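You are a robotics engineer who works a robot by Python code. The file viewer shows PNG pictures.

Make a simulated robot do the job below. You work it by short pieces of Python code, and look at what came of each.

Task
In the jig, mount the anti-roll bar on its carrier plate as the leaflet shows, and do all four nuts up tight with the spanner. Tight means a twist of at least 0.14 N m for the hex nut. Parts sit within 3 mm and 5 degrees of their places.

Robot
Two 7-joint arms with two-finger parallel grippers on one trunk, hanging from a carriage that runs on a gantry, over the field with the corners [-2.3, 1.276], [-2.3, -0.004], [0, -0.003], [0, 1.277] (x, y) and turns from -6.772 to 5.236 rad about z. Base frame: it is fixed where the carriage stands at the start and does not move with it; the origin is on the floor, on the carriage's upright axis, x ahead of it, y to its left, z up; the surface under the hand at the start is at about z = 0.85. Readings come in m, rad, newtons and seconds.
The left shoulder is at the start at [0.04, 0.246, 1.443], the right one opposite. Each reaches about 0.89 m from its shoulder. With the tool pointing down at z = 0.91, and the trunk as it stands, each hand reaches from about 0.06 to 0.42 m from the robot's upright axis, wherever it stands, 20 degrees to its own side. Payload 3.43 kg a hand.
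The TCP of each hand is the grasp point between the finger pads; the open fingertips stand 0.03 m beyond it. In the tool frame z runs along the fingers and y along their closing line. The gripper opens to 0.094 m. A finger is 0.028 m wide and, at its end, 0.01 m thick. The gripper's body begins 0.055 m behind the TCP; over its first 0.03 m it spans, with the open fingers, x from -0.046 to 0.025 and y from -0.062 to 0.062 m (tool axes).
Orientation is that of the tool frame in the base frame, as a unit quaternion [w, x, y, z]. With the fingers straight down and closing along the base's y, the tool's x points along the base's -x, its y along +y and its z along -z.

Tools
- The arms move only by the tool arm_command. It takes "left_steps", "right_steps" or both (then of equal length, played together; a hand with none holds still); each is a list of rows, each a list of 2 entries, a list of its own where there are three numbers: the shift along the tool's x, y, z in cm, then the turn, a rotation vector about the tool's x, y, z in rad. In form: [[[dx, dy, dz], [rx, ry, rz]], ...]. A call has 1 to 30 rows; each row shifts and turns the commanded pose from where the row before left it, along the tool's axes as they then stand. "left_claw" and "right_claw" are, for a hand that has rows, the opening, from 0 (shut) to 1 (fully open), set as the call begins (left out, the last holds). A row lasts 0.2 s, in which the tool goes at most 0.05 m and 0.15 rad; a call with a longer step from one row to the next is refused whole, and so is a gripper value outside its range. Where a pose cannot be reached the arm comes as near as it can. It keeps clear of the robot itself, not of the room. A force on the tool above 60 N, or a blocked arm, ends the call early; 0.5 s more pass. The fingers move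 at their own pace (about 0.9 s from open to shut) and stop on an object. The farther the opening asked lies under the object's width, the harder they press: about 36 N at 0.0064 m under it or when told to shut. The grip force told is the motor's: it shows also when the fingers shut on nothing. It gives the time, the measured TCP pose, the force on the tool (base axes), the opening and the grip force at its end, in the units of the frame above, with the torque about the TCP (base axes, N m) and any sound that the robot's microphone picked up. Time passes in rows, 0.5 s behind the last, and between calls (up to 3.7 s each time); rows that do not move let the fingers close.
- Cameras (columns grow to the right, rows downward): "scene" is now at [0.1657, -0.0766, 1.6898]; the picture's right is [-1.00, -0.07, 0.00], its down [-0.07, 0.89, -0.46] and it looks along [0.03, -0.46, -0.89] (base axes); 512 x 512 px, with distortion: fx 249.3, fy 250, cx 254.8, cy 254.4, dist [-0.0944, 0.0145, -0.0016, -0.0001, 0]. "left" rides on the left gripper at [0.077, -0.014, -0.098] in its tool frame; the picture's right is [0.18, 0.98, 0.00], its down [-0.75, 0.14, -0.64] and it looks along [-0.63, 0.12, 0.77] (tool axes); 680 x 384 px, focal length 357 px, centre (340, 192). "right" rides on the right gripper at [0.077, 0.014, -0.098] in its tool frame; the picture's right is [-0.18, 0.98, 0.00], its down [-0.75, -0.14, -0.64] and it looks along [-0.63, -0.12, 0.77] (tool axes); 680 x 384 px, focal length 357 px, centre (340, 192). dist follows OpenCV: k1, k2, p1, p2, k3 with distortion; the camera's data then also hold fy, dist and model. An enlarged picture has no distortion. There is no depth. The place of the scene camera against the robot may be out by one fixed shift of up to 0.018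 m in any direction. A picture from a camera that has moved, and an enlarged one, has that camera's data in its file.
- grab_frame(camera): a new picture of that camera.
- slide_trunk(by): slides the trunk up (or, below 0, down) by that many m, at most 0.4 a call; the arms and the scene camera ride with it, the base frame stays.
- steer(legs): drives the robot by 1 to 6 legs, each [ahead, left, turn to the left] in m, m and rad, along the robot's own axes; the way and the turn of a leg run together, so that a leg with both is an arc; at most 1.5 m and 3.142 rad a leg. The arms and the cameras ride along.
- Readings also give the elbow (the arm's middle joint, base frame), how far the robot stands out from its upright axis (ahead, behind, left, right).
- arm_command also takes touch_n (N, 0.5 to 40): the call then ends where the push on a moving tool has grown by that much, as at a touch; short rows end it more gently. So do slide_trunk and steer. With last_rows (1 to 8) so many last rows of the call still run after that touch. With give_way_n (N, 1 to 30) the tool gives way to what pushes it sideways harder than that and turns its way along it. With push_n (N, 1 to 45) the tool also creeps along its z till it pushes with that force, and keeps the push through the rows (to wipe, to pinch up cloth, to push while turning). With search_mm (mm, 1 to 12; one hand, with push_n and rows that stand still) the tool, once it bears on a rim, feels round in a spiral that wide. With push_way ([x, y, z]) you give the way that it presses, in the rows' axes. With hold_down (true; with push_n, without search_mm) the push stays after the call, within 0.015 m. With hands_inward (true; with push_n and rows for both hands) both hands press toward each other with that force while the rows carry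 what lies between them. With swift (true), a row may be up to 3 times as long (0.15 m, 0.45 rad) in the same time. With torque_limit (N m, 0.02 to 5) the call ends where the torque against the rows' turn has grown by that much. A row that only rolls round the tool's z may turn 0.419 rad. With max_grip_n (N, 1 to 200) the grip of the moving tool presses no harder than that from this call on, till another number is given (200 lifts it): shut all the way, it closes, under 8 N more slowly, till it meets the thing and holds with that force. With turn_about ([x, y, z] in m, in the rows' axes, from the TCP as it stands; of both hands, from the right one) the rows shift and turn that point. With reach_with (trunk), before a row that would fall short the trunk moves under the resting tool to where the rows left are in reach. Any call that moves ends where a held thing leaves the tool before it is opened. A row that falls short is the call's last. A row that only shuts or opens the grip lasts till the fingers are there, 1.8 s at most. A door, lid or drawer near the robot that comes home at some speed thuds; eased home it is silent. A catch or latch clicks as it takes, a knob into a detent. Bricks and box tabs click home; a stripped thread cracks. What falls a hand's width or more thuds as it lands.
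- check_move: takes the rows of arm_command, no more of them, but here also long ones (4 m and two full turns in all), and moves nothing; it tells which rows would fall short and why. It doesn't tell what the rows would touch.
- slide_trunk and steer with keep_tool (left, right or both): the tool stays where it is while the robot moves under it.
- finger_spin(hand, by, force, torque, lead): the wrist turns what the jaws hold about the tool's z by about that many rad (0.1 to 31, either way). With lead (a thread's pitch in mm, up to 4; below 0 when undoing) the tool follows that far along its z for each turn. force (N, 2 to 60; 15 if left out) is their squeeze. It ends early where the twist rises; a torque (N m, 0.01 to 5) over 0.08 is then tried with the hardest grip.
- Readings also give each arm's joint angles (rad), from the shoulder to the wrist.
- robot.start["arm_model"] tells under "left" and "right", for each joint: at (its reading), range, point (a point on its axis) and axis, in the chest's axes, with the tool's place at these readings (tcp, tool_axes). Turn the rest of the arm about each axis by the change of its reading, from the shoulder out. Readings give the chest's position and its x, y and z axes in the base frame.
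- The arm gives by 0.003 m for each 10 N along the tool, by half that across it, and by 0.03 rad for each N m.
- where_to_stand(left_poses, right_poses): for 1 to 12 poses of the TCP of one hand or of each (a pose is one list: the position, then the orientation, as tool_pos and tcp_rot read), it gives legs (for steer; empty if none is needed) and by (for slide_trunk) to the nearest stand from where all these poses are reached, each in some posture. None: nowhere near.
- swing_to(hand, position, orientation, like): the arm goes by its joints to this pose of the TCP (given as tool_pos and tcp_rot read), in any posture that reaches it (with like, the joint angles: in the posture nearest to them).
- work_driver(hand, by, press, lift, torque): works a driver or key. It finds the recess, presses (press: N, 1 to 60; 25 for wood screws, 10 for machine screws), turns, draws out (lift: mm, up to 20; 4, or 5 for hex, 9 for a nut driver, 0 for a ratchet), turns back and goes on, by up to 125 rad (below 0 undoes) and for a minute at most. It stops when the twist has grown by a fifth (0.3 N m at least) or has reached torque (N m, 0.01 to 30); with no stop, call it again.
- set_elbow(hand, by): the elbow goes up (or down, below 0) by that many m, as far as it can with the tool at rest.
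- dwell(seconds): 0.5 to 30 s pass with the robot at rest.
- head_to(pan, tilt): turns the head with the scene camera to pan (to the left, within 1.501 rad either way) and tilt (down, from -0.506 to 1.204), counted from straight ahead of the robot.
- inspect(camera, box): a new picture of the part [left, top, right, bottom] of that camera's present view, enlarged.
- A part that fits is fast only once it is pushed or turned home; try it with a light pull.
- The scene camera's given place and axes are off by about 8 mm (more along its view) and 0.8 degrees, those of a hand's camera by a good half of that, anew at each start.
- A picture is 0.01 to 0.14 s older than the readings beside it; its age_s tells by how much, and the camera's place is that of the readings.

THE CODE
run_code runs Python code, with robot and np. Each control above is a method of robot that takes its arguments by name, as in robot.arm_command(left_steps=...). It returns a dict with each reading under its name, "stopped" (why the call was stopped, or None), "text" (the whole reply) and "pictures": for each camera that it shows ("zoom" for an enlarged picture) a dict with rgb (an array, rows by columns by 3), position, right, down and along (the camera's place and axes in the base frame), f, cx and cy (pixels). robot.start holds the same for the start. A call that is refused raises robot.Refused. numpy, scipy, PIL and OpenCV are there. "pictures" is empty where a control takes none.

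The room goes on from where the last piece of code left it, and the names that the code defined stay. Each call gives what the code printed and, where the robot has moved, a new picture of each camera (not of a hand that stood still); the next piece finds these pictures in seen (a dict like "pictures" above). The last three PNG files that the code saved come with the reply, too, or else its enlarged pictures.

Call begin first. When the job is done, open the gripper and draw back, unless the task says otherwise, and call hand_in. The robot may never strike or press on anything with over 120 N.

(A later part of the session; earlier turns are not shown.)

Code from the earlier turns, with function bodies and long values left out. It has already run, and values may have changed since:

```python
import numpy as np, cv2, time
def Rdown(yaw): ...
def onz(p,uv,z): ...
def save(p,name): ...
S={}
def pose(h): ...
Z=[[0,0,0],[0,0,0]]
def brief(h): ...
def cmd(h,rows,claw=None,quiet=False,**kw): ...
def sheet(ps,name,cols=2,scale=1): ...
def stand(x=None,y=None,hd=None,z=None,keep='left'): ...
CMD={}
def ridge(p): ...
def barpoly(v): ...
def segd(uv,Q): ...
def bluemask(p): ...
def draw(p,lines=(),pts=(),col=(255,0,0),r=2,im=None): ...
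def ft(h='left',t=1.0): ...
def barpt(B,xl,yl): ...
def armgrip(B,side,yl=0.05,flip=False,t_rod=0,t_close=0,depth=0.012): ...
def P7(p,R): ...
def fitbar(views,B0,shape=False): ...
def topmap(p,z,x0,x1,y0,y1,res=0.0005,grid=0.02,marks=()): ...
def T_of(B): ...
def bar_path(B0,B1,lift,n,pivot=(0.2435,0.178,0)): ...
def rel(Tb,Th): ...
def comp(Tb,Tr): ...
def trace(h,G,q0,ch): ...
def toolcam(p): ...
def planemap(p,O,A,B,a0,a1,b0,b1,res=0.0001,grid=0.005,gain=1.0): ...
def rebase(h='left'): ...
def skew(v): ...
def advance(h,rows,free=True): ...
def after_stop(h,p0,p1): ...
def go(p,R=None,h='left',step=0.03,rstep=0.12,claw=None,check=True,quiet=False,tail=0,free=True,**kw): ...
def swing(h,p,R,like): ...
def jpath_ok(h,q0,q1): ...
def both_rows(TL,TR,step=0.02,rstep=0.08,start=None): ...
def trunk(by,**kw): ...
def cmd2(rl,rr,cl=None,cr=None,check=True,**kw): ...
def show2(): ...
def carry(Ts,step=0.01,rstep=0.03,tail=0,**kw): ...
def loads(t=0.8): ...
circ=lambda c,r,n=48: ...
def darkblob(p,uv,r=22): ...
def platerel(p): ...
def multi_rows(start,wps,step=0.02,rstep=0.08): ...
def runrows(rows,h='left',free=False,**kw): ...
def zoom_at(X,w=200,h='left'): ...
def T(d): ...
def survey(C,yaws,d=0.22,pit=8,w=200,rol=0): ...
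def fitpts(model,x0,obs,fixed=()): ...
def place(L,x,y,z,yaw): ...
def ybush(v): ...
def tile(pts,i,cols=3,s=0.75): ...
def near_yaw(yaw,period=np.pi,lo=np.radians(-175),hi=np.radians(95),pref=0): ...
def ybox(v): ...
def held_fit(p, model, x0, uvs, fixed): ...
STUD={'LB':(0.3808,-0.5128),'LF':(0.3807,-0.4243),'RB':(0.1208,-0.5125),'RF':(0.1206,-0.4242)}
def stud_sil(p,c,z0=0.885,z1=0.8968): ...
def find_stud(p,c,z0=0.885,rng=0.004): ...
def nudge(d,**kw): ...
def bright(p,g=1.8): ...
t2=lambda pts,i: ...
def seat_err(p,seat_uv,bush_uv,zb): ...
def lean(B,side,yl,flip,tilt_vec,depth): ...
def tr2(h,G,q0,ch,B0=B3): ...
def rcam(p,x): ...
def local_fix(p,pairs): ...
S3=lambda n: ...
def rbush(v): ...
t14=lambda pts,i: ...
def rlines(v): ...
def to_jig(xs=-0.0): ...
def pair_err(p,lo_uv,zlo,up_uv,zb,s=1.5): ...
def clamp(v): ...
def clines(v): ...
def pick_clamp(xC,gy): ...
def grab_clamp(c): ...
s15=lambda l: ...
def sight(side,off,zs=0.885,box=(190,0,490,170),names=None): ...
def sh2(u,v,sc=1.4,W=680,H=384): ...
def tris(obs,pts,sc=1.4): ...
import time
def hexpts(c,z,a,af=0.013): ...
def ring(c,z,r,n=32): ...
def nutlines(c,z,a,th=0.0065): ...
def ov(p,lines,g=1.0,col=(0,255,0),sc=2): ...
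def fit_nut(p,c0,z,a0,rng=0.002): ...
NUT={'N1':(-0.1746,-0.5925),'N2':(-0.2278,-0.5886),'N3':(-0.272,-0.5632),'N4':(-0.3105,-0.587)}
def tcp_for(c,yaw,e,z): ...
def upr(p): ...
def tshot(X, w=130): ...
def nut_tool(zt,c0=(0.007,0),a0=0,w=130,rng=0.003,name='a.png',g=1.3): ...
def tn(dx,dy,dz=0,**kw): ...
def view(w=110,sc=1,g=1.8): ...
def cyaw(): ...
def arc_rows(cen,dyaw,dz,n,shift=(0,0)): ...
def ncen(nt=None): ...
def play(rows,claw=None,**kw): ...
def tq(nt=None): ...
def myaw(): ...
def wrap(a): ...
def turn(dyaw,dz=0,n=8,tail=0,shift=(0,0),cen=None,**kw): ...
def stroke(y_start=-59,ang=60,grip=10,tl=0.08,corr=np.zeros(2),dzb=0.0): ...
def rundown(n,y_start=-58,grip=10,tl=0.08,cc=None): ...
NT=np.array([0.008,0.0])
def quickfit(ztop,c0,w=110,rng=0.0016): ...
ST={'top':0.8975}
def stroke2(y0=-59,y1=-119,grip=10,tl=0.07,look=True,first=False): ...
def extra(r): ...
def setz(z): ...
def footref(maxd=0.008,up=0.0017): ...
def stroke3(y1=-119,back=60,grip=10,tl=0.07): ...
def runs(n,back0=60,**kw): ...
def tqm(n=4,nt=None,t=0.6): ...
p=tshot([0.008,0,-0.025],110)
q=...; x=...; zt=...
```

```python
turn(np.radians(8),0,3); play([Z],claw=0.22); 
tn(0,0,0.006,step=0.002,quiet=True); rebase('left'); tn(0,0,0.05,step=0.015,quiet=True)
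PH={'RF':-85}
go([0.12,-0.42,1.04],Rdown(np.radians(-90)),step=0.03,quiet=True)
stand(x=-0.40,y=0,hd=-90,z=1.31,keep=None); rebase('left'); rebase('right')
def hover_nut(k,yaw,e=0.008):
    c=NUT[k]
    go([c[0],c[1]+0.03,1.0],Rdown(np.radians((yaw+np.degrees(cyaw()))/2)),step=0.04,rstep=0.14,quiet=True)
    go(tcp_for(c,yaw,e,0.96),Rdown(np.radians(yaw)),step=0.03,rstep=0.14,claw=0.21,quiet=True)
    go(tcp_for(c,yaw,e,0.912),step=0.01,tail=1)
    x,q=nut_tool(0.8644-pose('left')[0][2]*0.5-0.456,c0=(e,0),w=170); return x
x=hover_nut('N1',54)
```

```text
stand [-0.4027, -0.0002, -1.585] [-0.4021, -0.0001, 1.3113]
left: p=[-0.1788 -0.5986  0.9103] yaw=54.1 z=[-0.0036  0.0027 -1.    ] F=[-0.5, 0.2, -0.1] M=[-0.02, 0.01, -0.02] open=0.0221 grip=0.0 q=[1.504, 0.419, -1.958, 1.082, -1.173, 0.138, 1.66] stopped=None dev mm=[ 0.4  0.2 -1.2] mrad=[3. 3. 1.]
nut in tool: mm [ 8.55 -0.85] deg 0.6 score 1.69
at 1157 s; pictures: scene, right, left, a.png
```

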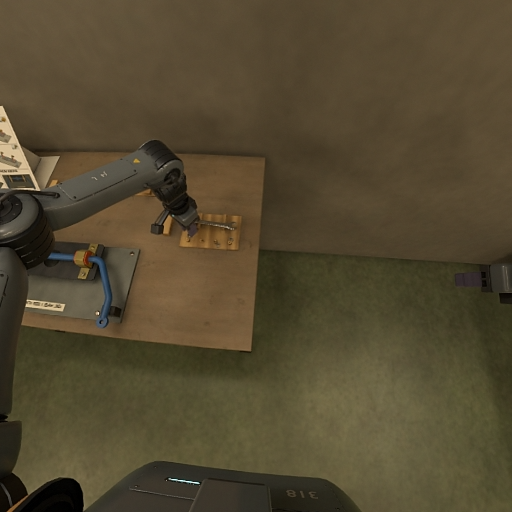

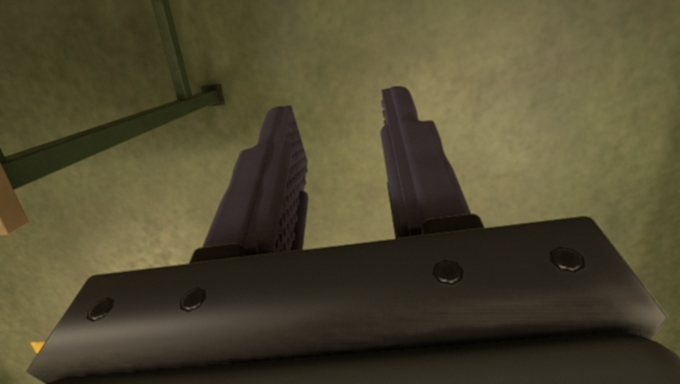

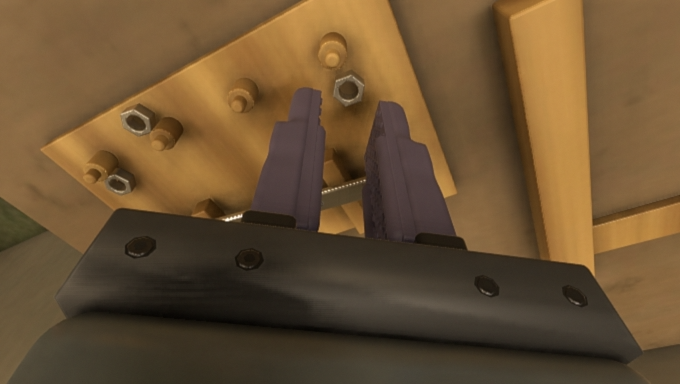

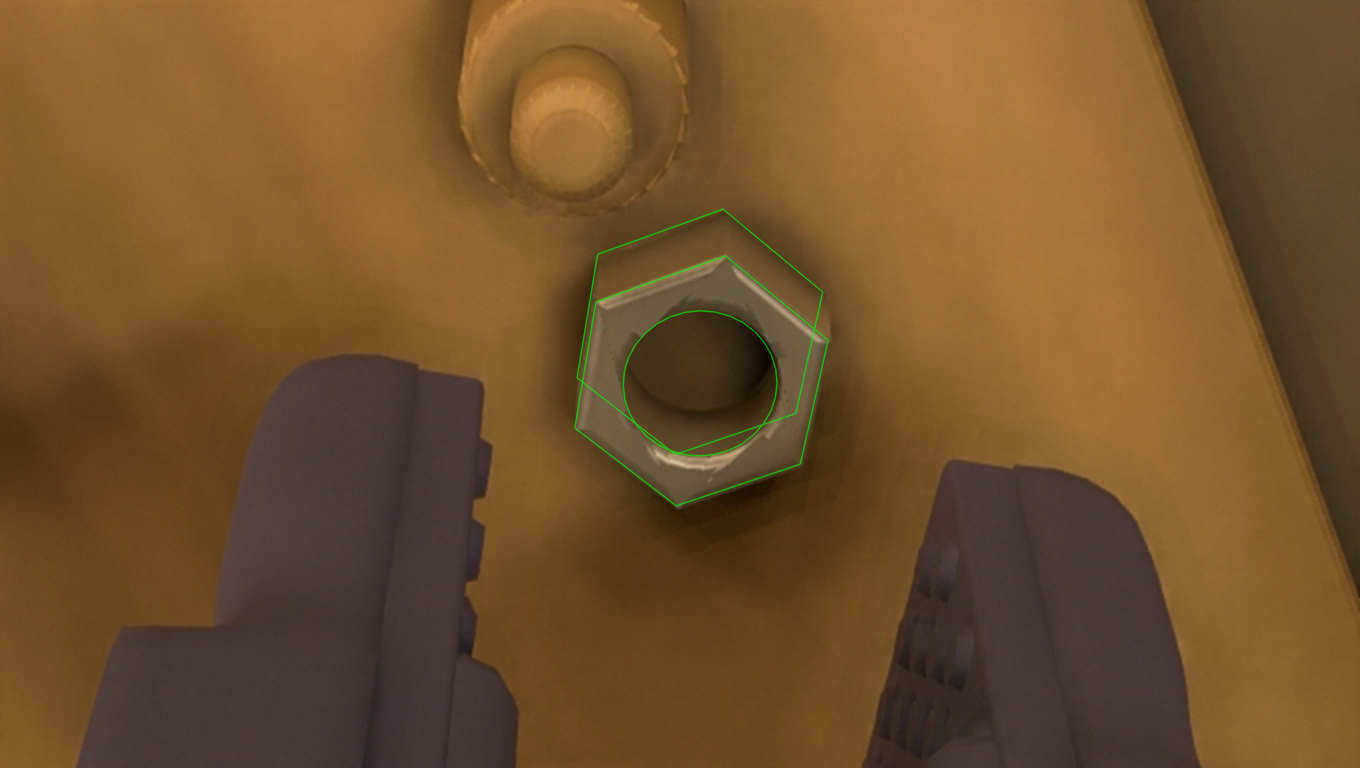

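```python
def pick_nut(x,e=0.008):
    tn(x[0]-e,x[1]*0.7,0,quiet=True)
    r=nudge([0,0,0.8945-CMD['left'][0][2]],step=0.002,touch_n=2)
    if r['stopped']: print('early touch'); return None
    r=tn(0,0,-0.009,step=0.001,touch_n=2)
    if not r['stopped'] or pose('left')[0][2]>0.8905: print('odd touch'); return None
    tn(0,0,0.0012,step=0.002,quiet=True)
    x,q=nut_tool(-0.0248,c0=(e,0),name=None); im0=ov(q,nutlines(x[:2],-0.0248,x[2]),1.3,sc=1)
    if abs(x[1])>0.0006 or abs(x[0]-e)>0.001: tn((x[0]-e)*0.6,x[1]*0.6,0,quiet=True)
    cmd('left',[Z]*6,claw=0,max_grip_n=15)
    x,q=nut_tool(-0.0248,c0=(e,0),name=None); im1=ov(q,nutlines(x[:2],-0.0248,x[2]),1.3,sc=1)
    tn(0,0,0.03,step=0.005)
    x2,q=nut_tool(-0.0248,c0=x[:2],name=None,rng=0.001); im2=ov(q,nutlines(x2[:2],-0.0248,x2[2]),1.3,sc=1)
    sheet([im0,im1,im2],'a.png',2,1.3); return x
xn=pick_nut(x)
```

```text
left: p=[-0.1783 -0.5997  0.8929] yaw=54.1 z=[-0.0036  0.0027 -1.    ] F=[-0.2, -0.6, 0.3] M=[-0.01, 0.04, 0.02] open=0.0218 grip=0.0 q=[1.473, 0.398, -1.963, 1.033, -1.15, 0.14, 1.641] stopped=None dev mm=[ 0.1 -1.  -1.6] mrad=[3. 3. 1.]
left: p=[-0.1769 -0.6002  0.8882] yaw=54.1 z=[-0.0036  0.0027 -1.    ] F=[1.0, 0.8, 0.8] M=[0.02, -0.01, 0.02] open=0.0247 grip=0.0 q=[1.461, 0.393, -1.965, 1.019, -1.143, 0.14, 1.634] stopped=stopped in row 8 (left hand): the force on the tool changed by as much as was asked; the commanded pose now lies on the row's line, as far along as the tool got dev mm=[ 1.5 -1.5  0. ] mrad=[3. 3. 1.]
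nut in tool: mm [10.15  0.65] deg 1.1 score 2.05
left: p=[-0.1769 -0.6     0.8903] yaw=54.1 z=[-0.0036  0.0027 -1.    ] F=[0.5, 0.1, 0.6] M=[0.0, -0.02, -0.02] open=0.0125 grip=12.3 q=[1.464, 0.4, -1.963, 1.031, -1.147, 0.136, 1.637] stopped=None
nut in tool: mm [ 9.3  -0.25] deg 0.6 score 1.42
left: p=[-0.178  -0.5987  0.9187] yaw=54.0 z=[-0.0036  0.0027 -1.    ] F=[0.3, 0.5, -0.2] M=[0.01, 0.01, -0.03] open=0.0125 grip=12.6 q=[1.511, 0.428, -1.937, 1.091, -1.197, 0.133, 1.653] stopped=None dev mm=[-0.  -1.3 -0.7] mrad=[ 3.  3. -1.]
nut in tool: mm [ 9.35 -0.05] deg -0.6 score 0.61
at 1168 s; pictures: scene, left, a.png
```

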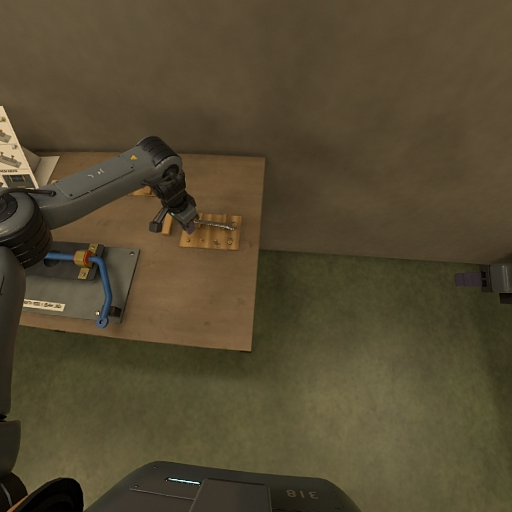

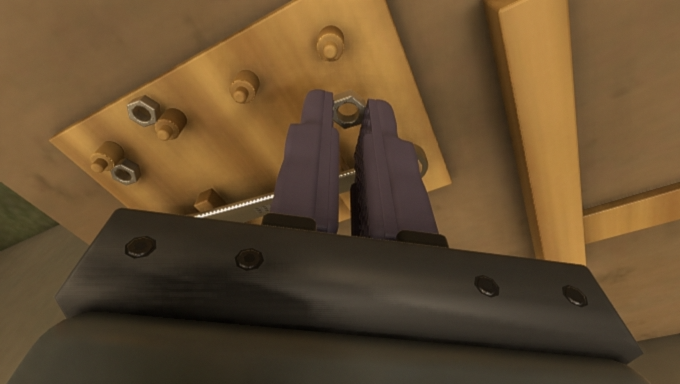

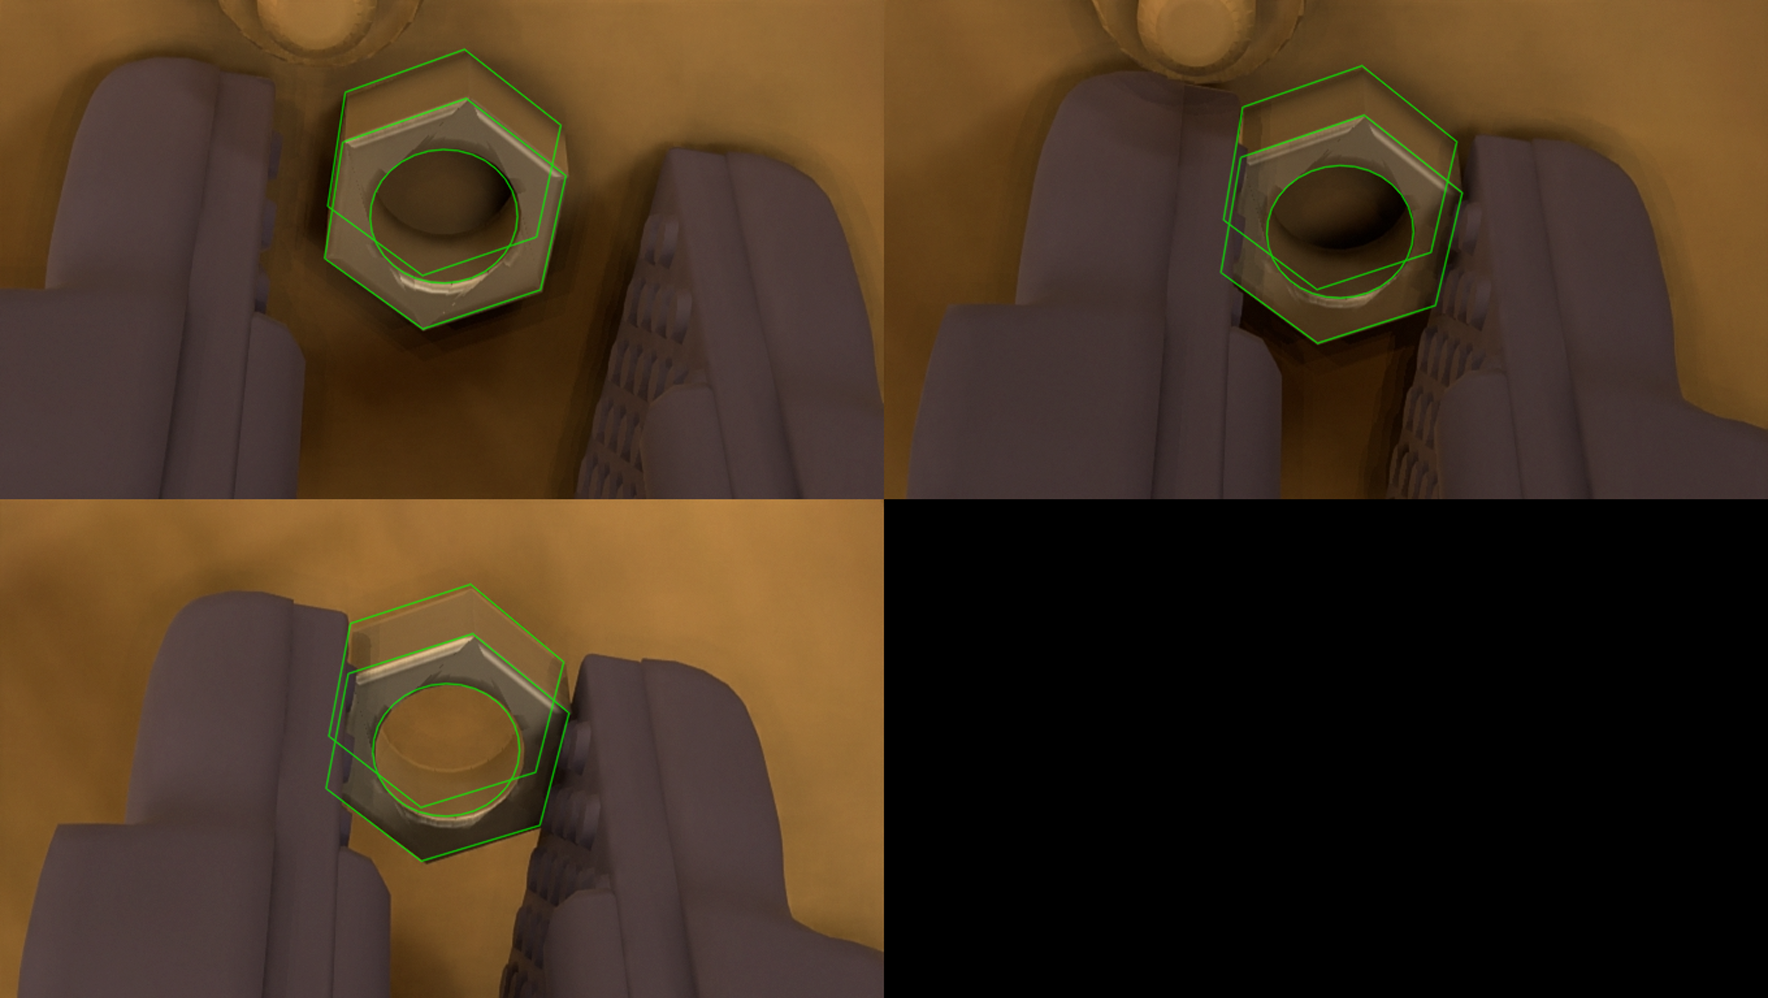

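```python
NT=np.array([0.0093,-0.0002])
tn(0,0,0.11,step=0.03,quiet=True)
go([-0.23,-0.585,1.03],Rdown(np.radians(90)),step=0.03,rstep=0.14)
stand(x=-0.05,y=0.08,hd=-90,z=1.31,keep=None); rebase('left'); rebase('right')
c=STUD['RB']
go(tcp_for(c,90,NT[0],1.0),Rdown(np.radians(90)),step=0.03,quiet=True)
go(tcp_for(c,90,NT[0],0.952),step=0.015,tail=1)
print(S["left joints allow a turn about the tool's z of"])
rows=[[[0,0,3.2],[0,0,0]]]+[[[0,0,0],[0,0,-0.6]],[[0,0,0],[0,0,1.2]]]
print(robot.check_move(left_steps=rows)['text'])
p=tshot([0.0086,0,-0.038],150)
save(ov(p,[ring(c,0.898,0.0031),ring(c,0.888,0.004)],1.5),'a.png')
```

```text
left: p=[-0.2311 -0.5861  1.0301] yaw=89.8 z=[ 0.0028 -0.0028 -1.    ] F=[-0.3, -0.5, -1.1] M=[0.03, 0.0, 0.01] open=0.0125 grip=12.6 q=[1.773, 0.396, -1.991, 1.306, -1.286, 0.267, 2.492] stopped=None dev mm=[-0.4 -0.5  0. ] mrad=[-2. -2. -2.]
stand [-0.0581, 0.0753, -1.572] [-0.0543, 0.0801, 1.3115]
left: p=[ 0.121  -0.52    0.9501] yaw=89.8 z=[-0.0014  0.0014 -1.    ] F=[-0.4, 0.7, -0.8] M=[-0.01, 0.02, 0.0] open=0.0125 grip=12.5 q=[1.618, 0.312, -2.03, 1.115, -1.185, 0.232, 2.409] stopped=None dev mm=[ 0.1  1.1 -1.3] mrad=[-0.  0. -1.]
[5.76, -0.698]
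every row is in reach
at 1175 s; pictures: scene, right, left, a.png
```

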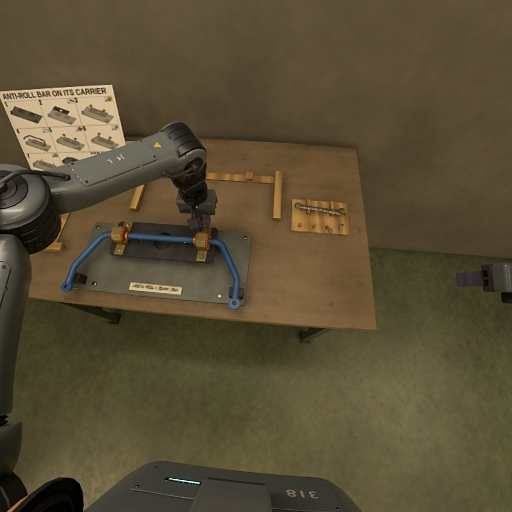

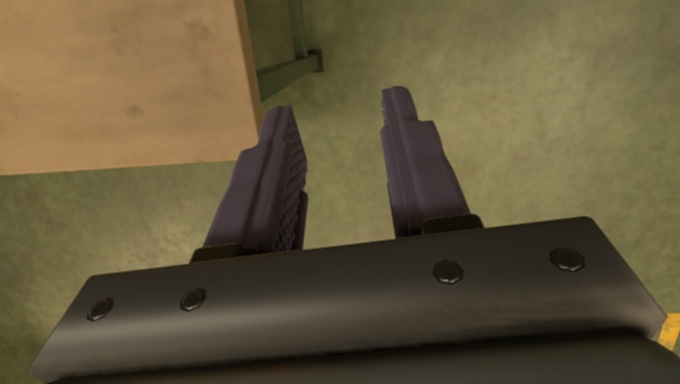

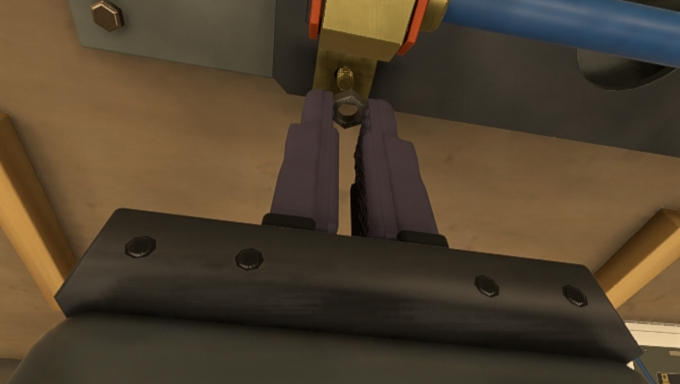

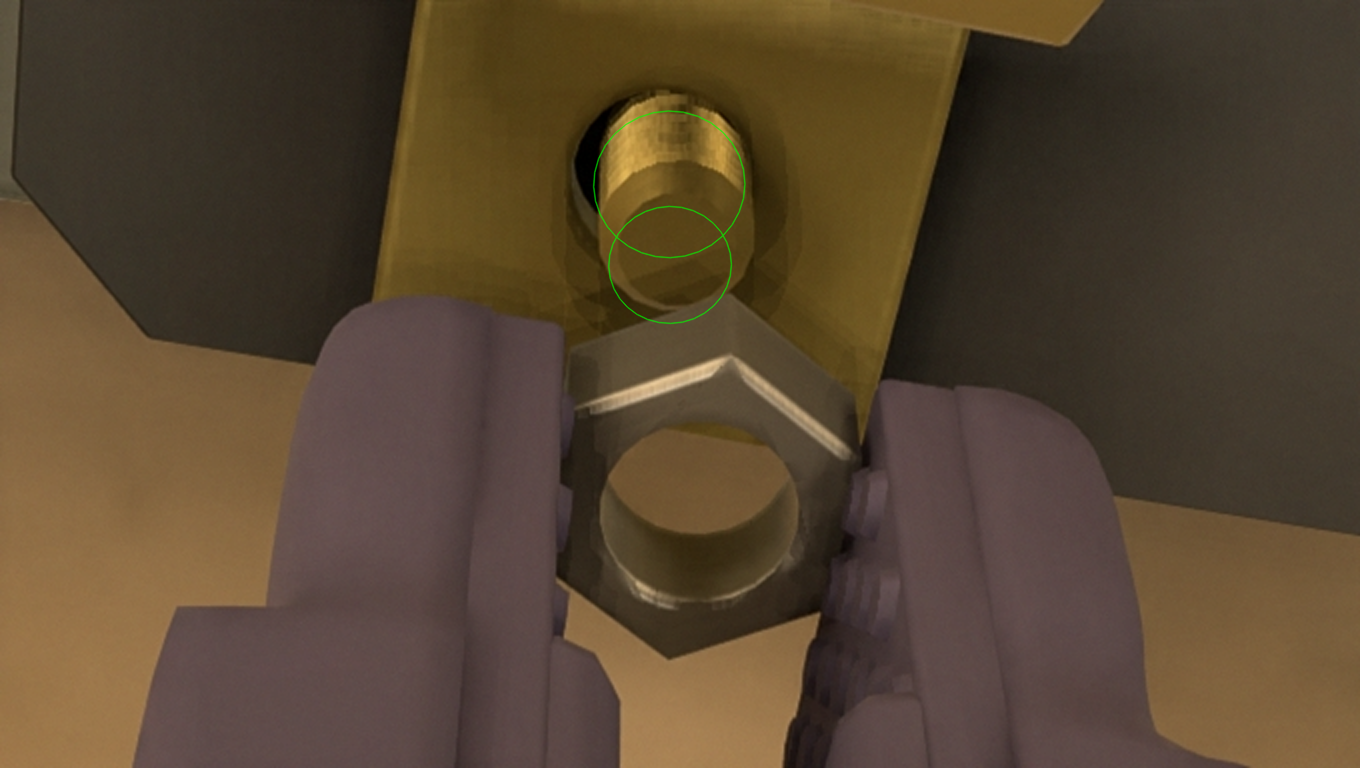

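```python
q=upr(p); print(onz(q,(675/2,250/2),0.898-0.951)*1000)
tn(0,0,-0.0185,step=0.004,touch_n=3)
def view(w=110,sc=1,g=1.8,zt=None):
    p=tshot([NT[0],0,-0.030],w); q=upr(p); zt=CMD['left'][0][2] if zt is None else zt; ST['v']=q
    return ov(q,[ring(NT,0.8982-zt,0.0031),ring(NT,0.888-zt,0.004)],g,sc=sc)
save(view(sc=2),'a.png'); print(CMD['left'][0])
```

```text
[  8.7054   0.4732 -53.    ]
left: p=[ 0.1201 -0.5209  0.9333] yaw=90.0 z=[ 0.  0. -1.] F=[-0.1, -0.4, -0.1] M=[-0.02, 0.0, -0.01] open=0.0125 grip=12.9 q=[1.585, 0.3, -2.033, 1.086, -1.164, 0.22, 2.4] stopped=None dev mm=[-0.8  0.2  0.4] mrad=[-2. -1.  2.]
[ 0.1209 -0.5211  0.9329]
at 1177 s; pictures: scene, left, a.png
```

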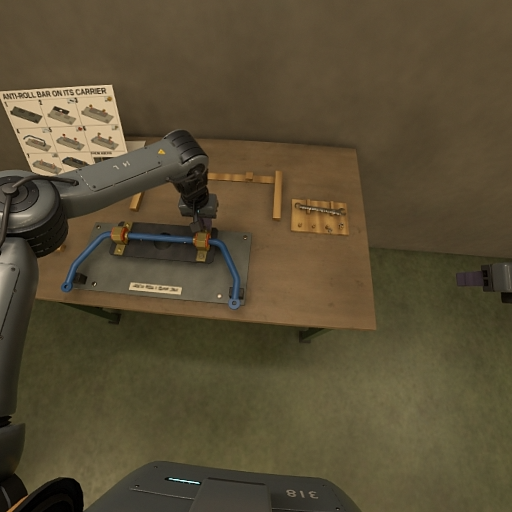

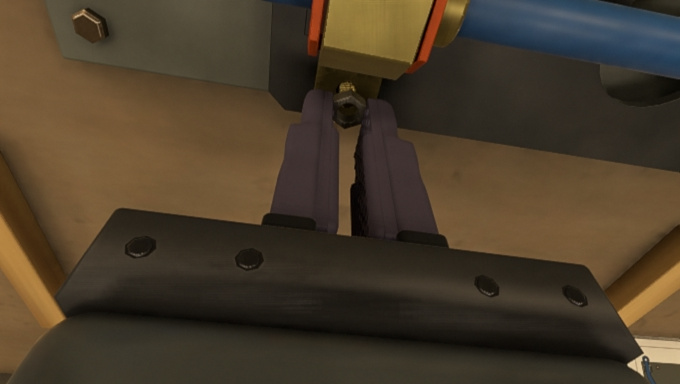

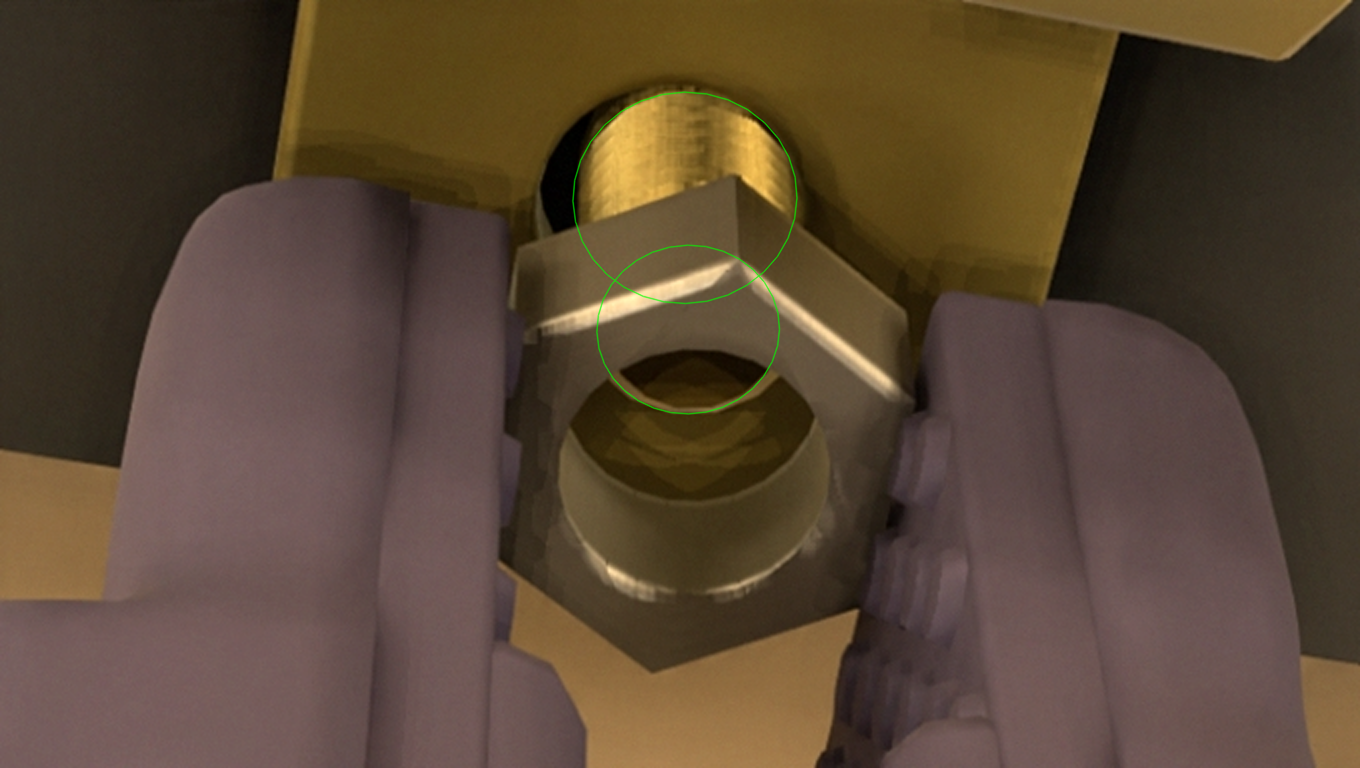

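```python
def seat_nut(nmax=14,zstop=0.9235):
    ims=[]
    for k in range(nmax):
        tn(0,0,-0.0007,step=0.00035,quiet=True)
        F,M=ft(t=0.7); print(CMD['left'][0].round(4),pose('left')[0],F,M)
        ims.append(view())
        if F[2]>2.5 or CMD['left'][0][2]<zstop: break
        if np.hypot(*F[:2])>1.8: nudge(np.r_[np.clip(F[:2]*0.00008,-0.0003,0.0003),0],quiet=True)
    sheet(ims[-4:],'a.png',2,1.3)
seat_nut()
```

```text
[ 0.1209 -0.5211  0.9322] [ 0.1206 -0.5212  0.9335] [-0.1  0.4 -0.3] [-0.02  0.03  0.03]
[ 0.1209 -0.5211  0.9315] [ 0.1206 -0.5212  0.9334] [ 0.3  0.3 -0.1] [-0.03  0.01 -0.02]
[ 0.1209 -0.5211  0.9308] [ 0.1204 -0.5214  0.9323] [0.4 0.2 0.8] [ 0.02 -0.03 -0.03]
[ 0.1209 -0.5211  0.9301] [ 0.1197 -0.5207  0.93  ] [-0.6  0.   0.4] [ 0.   -0.01  0.02]
[ 0.1209 -0.5211  0.9294] [ 0.1197 -0.5207  0.93  ] [-1.4 -0.4  0.8] [0.02 0.02 0.  ]
[ 0.1209 -0.5211  0.9287] [ 0.1204 -0.5206  0.9281] [-0.5  0.9 -1. ] [ 0.02 -0.02 -0.03]
[ 0.1209 -0.5211  0.928 ] [ 0.1204 -0.5206  0.9281] [-0.1  1.   0.2] [ 0.02 -0.01 -0.01]
[ 0.1209 -0.5211  0.9273] [ 0.1201 -0.5204  0.928 ] [ 0.6  0.  -0.5] [ 0.03 -0.04 -0.02]
[ 0.1209 -0.5211  0.9266] [ 0.1207 -0.5198  0.9281] [2.2 2.2 1.2] [ 0.02 -0.08 -0.05]
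[ 0.121  -0.521   0.9259] [ 0.1207 -0.5198  0.9281] [1.9 3.2 3. ] [ 0.08 -0.05 -0.01]
at 1190 s; pictures: scene, left, a.png
```

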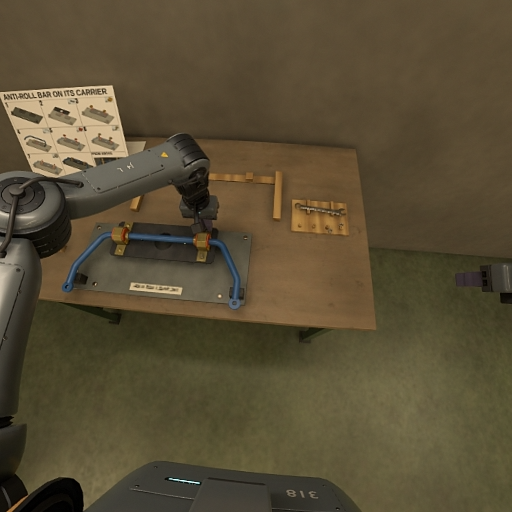

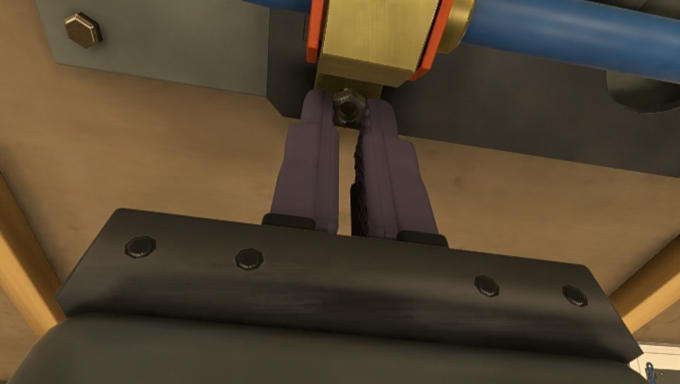

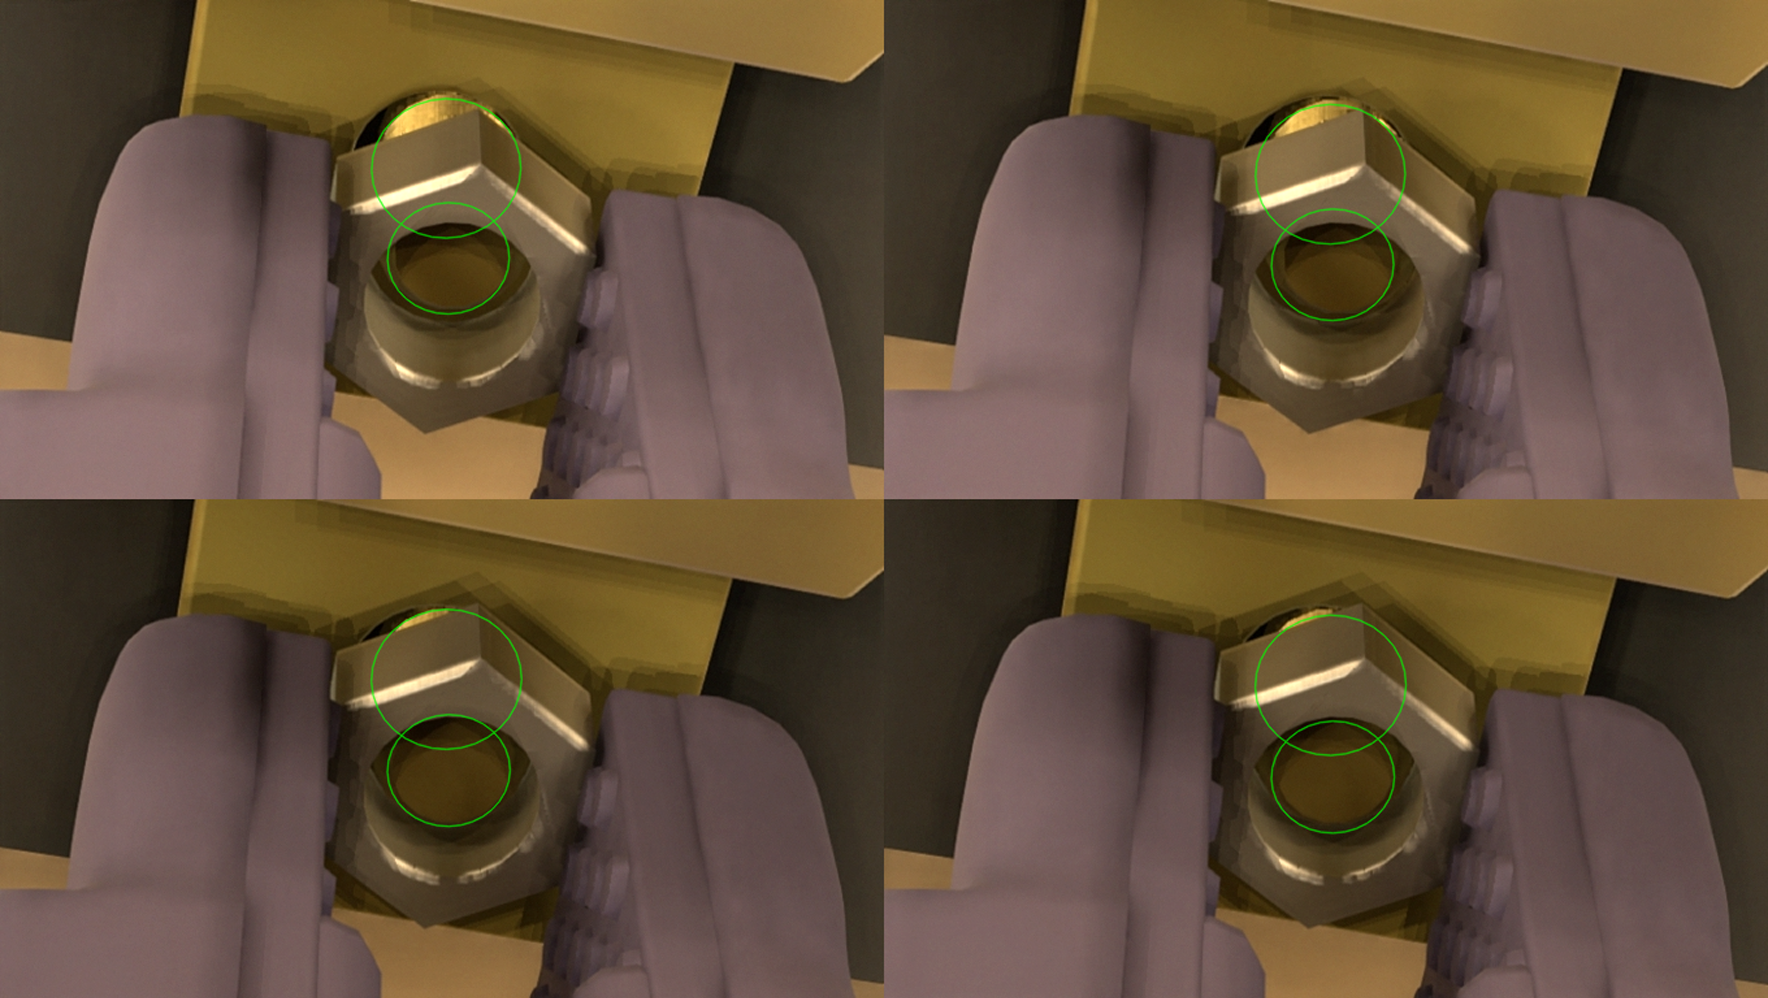

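```python
def start_thread(y1):
    F=np.array(S['left_ft_force']); nudge(np.r_[np.clip(F[:2]*0.0001,-0.0003,0.0003),0],quiet=True)
    m0=myaw(); r=turn(wrap(np.radians(y1)-m0),-0.0001,8,tail=3,torque_limit=0.08); print(r['stopped'],S['left_mean force'],round(tq(),3),np.degrees(myaw()))
    z0=pose('left')[0][2]; Fm=0
    for k in range(4):
        tn(0,0,0.0006,step=0.0005,quiet=True); F,M=ft(t=0.7); print(F,pose('left')[0]); Fm=min(Fm,F[2])
        if Fm<-2.2: break
    tn(0,0,-0.0003*(k+1),quiet=True)
    ST.update(top=0.9011,n=-np.degrees(wrap(myaw()-m0))); return Fm
Fm=start_thread(61)
save(view(sc=2),'a.png')
if Fm<-1.8:
    NT=np.array([0.008,0.0]); t0=time.time()
    _st3=stroke3
    print(runs(4,y1=61)); print(time.time()-t0)
    q,x,zt=ST['q']; save(ov(q,nutlines(x[:2],zt,x[2]),1.8),'b.png')
```

```text
None [1.32, 0.76, 0.02] 0.062 61.18092099020504
[-0.3  0.1 -0.3] [ 0.1166 -0.5187  0.9268]
[ 0.8 -0.1 -0.5] [ 0.1166 -0.5187  0.9268]
[-0.1 -1.  -3.5] [ 0.1166 -0.5187  0.9268]
Traceback (most recent call last):
  File "code157", line 15, in <module>
    print(runs(4,y1=61)); print(time.time()-t0)
          ~~~~^^^^^^^^^
  File "code148", line 39, in runs
    o=stroke3(back=back0 if k==0 else 60,**kw)
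  File "code148", line 22, in stroke3
    zc=footref()
  File "code148", line 11, in footref
    if not (r['stopped'] and 'changed by as much' in r['stopped']): raise RuntimeError('no foot touch: '+str(r['stopped']))
                                                                    ^^^^^^^^^^^^^^^^^^^^^^^^^^^^^^^^^^^^^^^^^^^^^^^^^^^^^^^
RuntimeError: no foot touch: None
at 1203 s; pictures: scene, left, a.png
```

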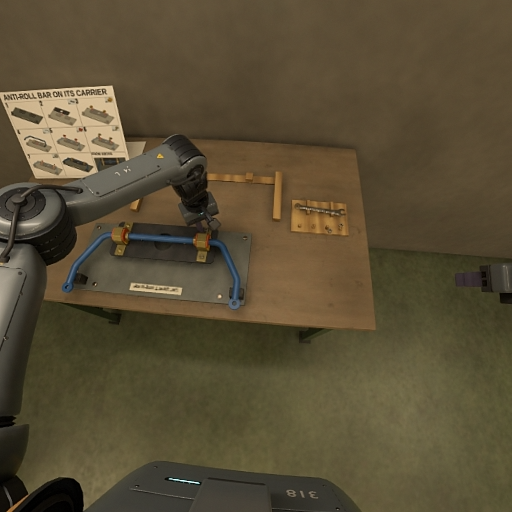

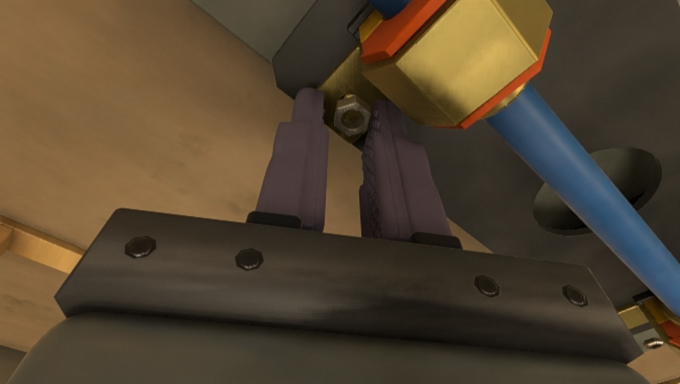

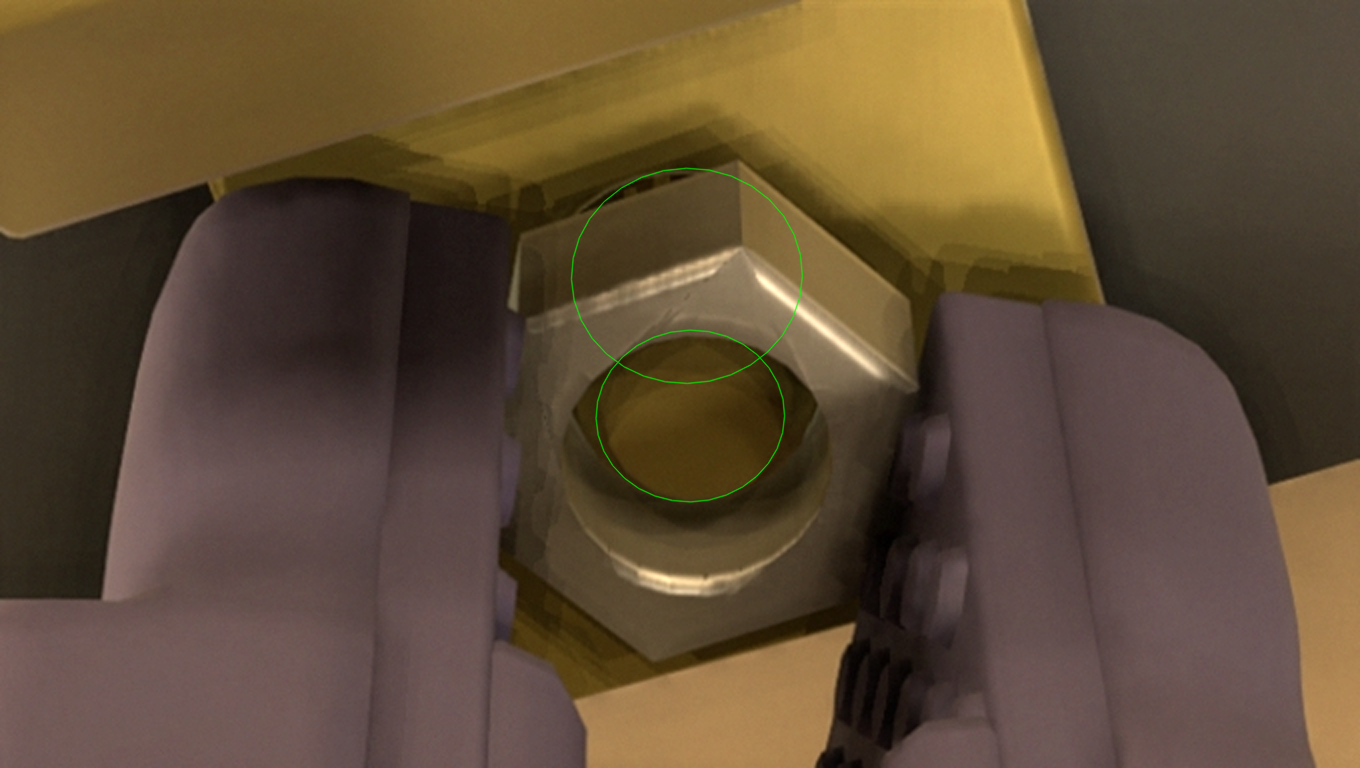

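```python
print(brief('left')); setz(pose('left')[0][2]); t0=time.time()
print(runs(10,back0=0,y1=61)); print(time.time()-t0)
q,x,zt=ST['q']; save(ov(q,nutlines(x[:2],zt,x[2]),1.8),'b.png')
```

```text
left: p=[ 0.1229 -0.5204  0.9216] yaw=121.4 z=[ 0.  0. -1.] F=[0.3, -0.1, -0.7] M=[0.0, -0.03, -0.01] open=0.0196 grip=0.0 q=[1.506, 0.312, -1.929, 1.035, -1.213, 0.136, 2.882] stopped=None
t=1212 fit=[ 9.5 -0.3] 0.6 s=1.8 zc=0.9184 z=0.9214 op=12.9->12.9 F0=[ 0.6 -0.5 -0.6] F=[ 2.6 -0.2 -0.1] tq=0.002 yaw=61.2 top=0.9009 n=88 
t=1224 fit=[ 9.2 -0.9] 1.1 s=1.8 zc=0.9190 z=0.9194 op=12.8->12.8 F0=[0.2 0.1 1.2] F=[ 2.4  1.7 -0.2] tq=0.030 yaw=60.5 top=0.9007 n=149 
t=1236 fit=[ 9.5 -0.9] 0.6 s=1.9 zc=0.9198 z=0.9211 op=12.9->12.9 F0=[ 0.1 -0.5  0.2] F=[ 0.3 -0.1 -0.1] tq=-0.005 yaw=61.0 top=0.9005 n=208 
t=1249 fit=[9.7 0.7] 1.1 s=1.9 zc=0.9188 z=0.9196 op=12.7->12.7 F0=[ 0.1  0.2 -0.4] F=[ 2.1  0.6 -0.2] tq=-0.030 yaw=60.9 top=0.9003 n=269 
t=1261 fit=[ 8.4 -0.8] 1.7 s=1.9 zc=0.9192 z=0.9206 op=12.4->12.4 F0=[ 1.  -0.7  0.1] F=[1.6 0.6 0.3] tq=0.013 yaw=61.2 top=0.9001 n=330 
t=1273 fit=[ 9.9 -1. ] 1.1 s=1.9 zc=0.9197 z=0.9221 op=12.8->12.8 F0=[0.3 1.1 1.7] F=[ 1.4  1.  -0.1] tq=-0.009 yaw=61.2 top=0.8998 n=389 
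t=1286 fit=[ 8.4 -0.3] 1.1 s=1.9 zc=0.9178 z=0.9202 op=12.8->12.8 F0=[0.1 0.2 0. ] F=[1.  3.6 1. ] tq=0.035 yaw=61.2 top=0.8996 n=450 
t=1298 fit=[ 9.2 -0.2] 1.1 s=2.0 zc=0.9196 z=0.9211 op=12.9->12.9 F0=[0.9 0.3 0.3] F=[2.9 0.6 0.4] tq=0.022 yaw=60.7 top=0.8994 n=510 
t=1310 fit=[9.  0.1] 0.6 s=2.0 zc=0.9202 z=0.9204 op=12.9->12.9 F0=[ 0.2 -0.7  1.1] F=[3.5 0.6 0.1] tq=0.010 yaw=61.1 top=0.8992 n=570 
t=1323 fit=[10.  -0.1] 0.6 s=2.1 zc=0.9203 z=0.9210 op=12.8->12.8 F0=[ 2.9  0.4 -0.5] F=[1.8 1.7 0.8] tq=0.018 yaw=61.2 top=0.8990 n=629 
None
243.6632604598999
at 1323 s; pictures: scene, left, b.png
```

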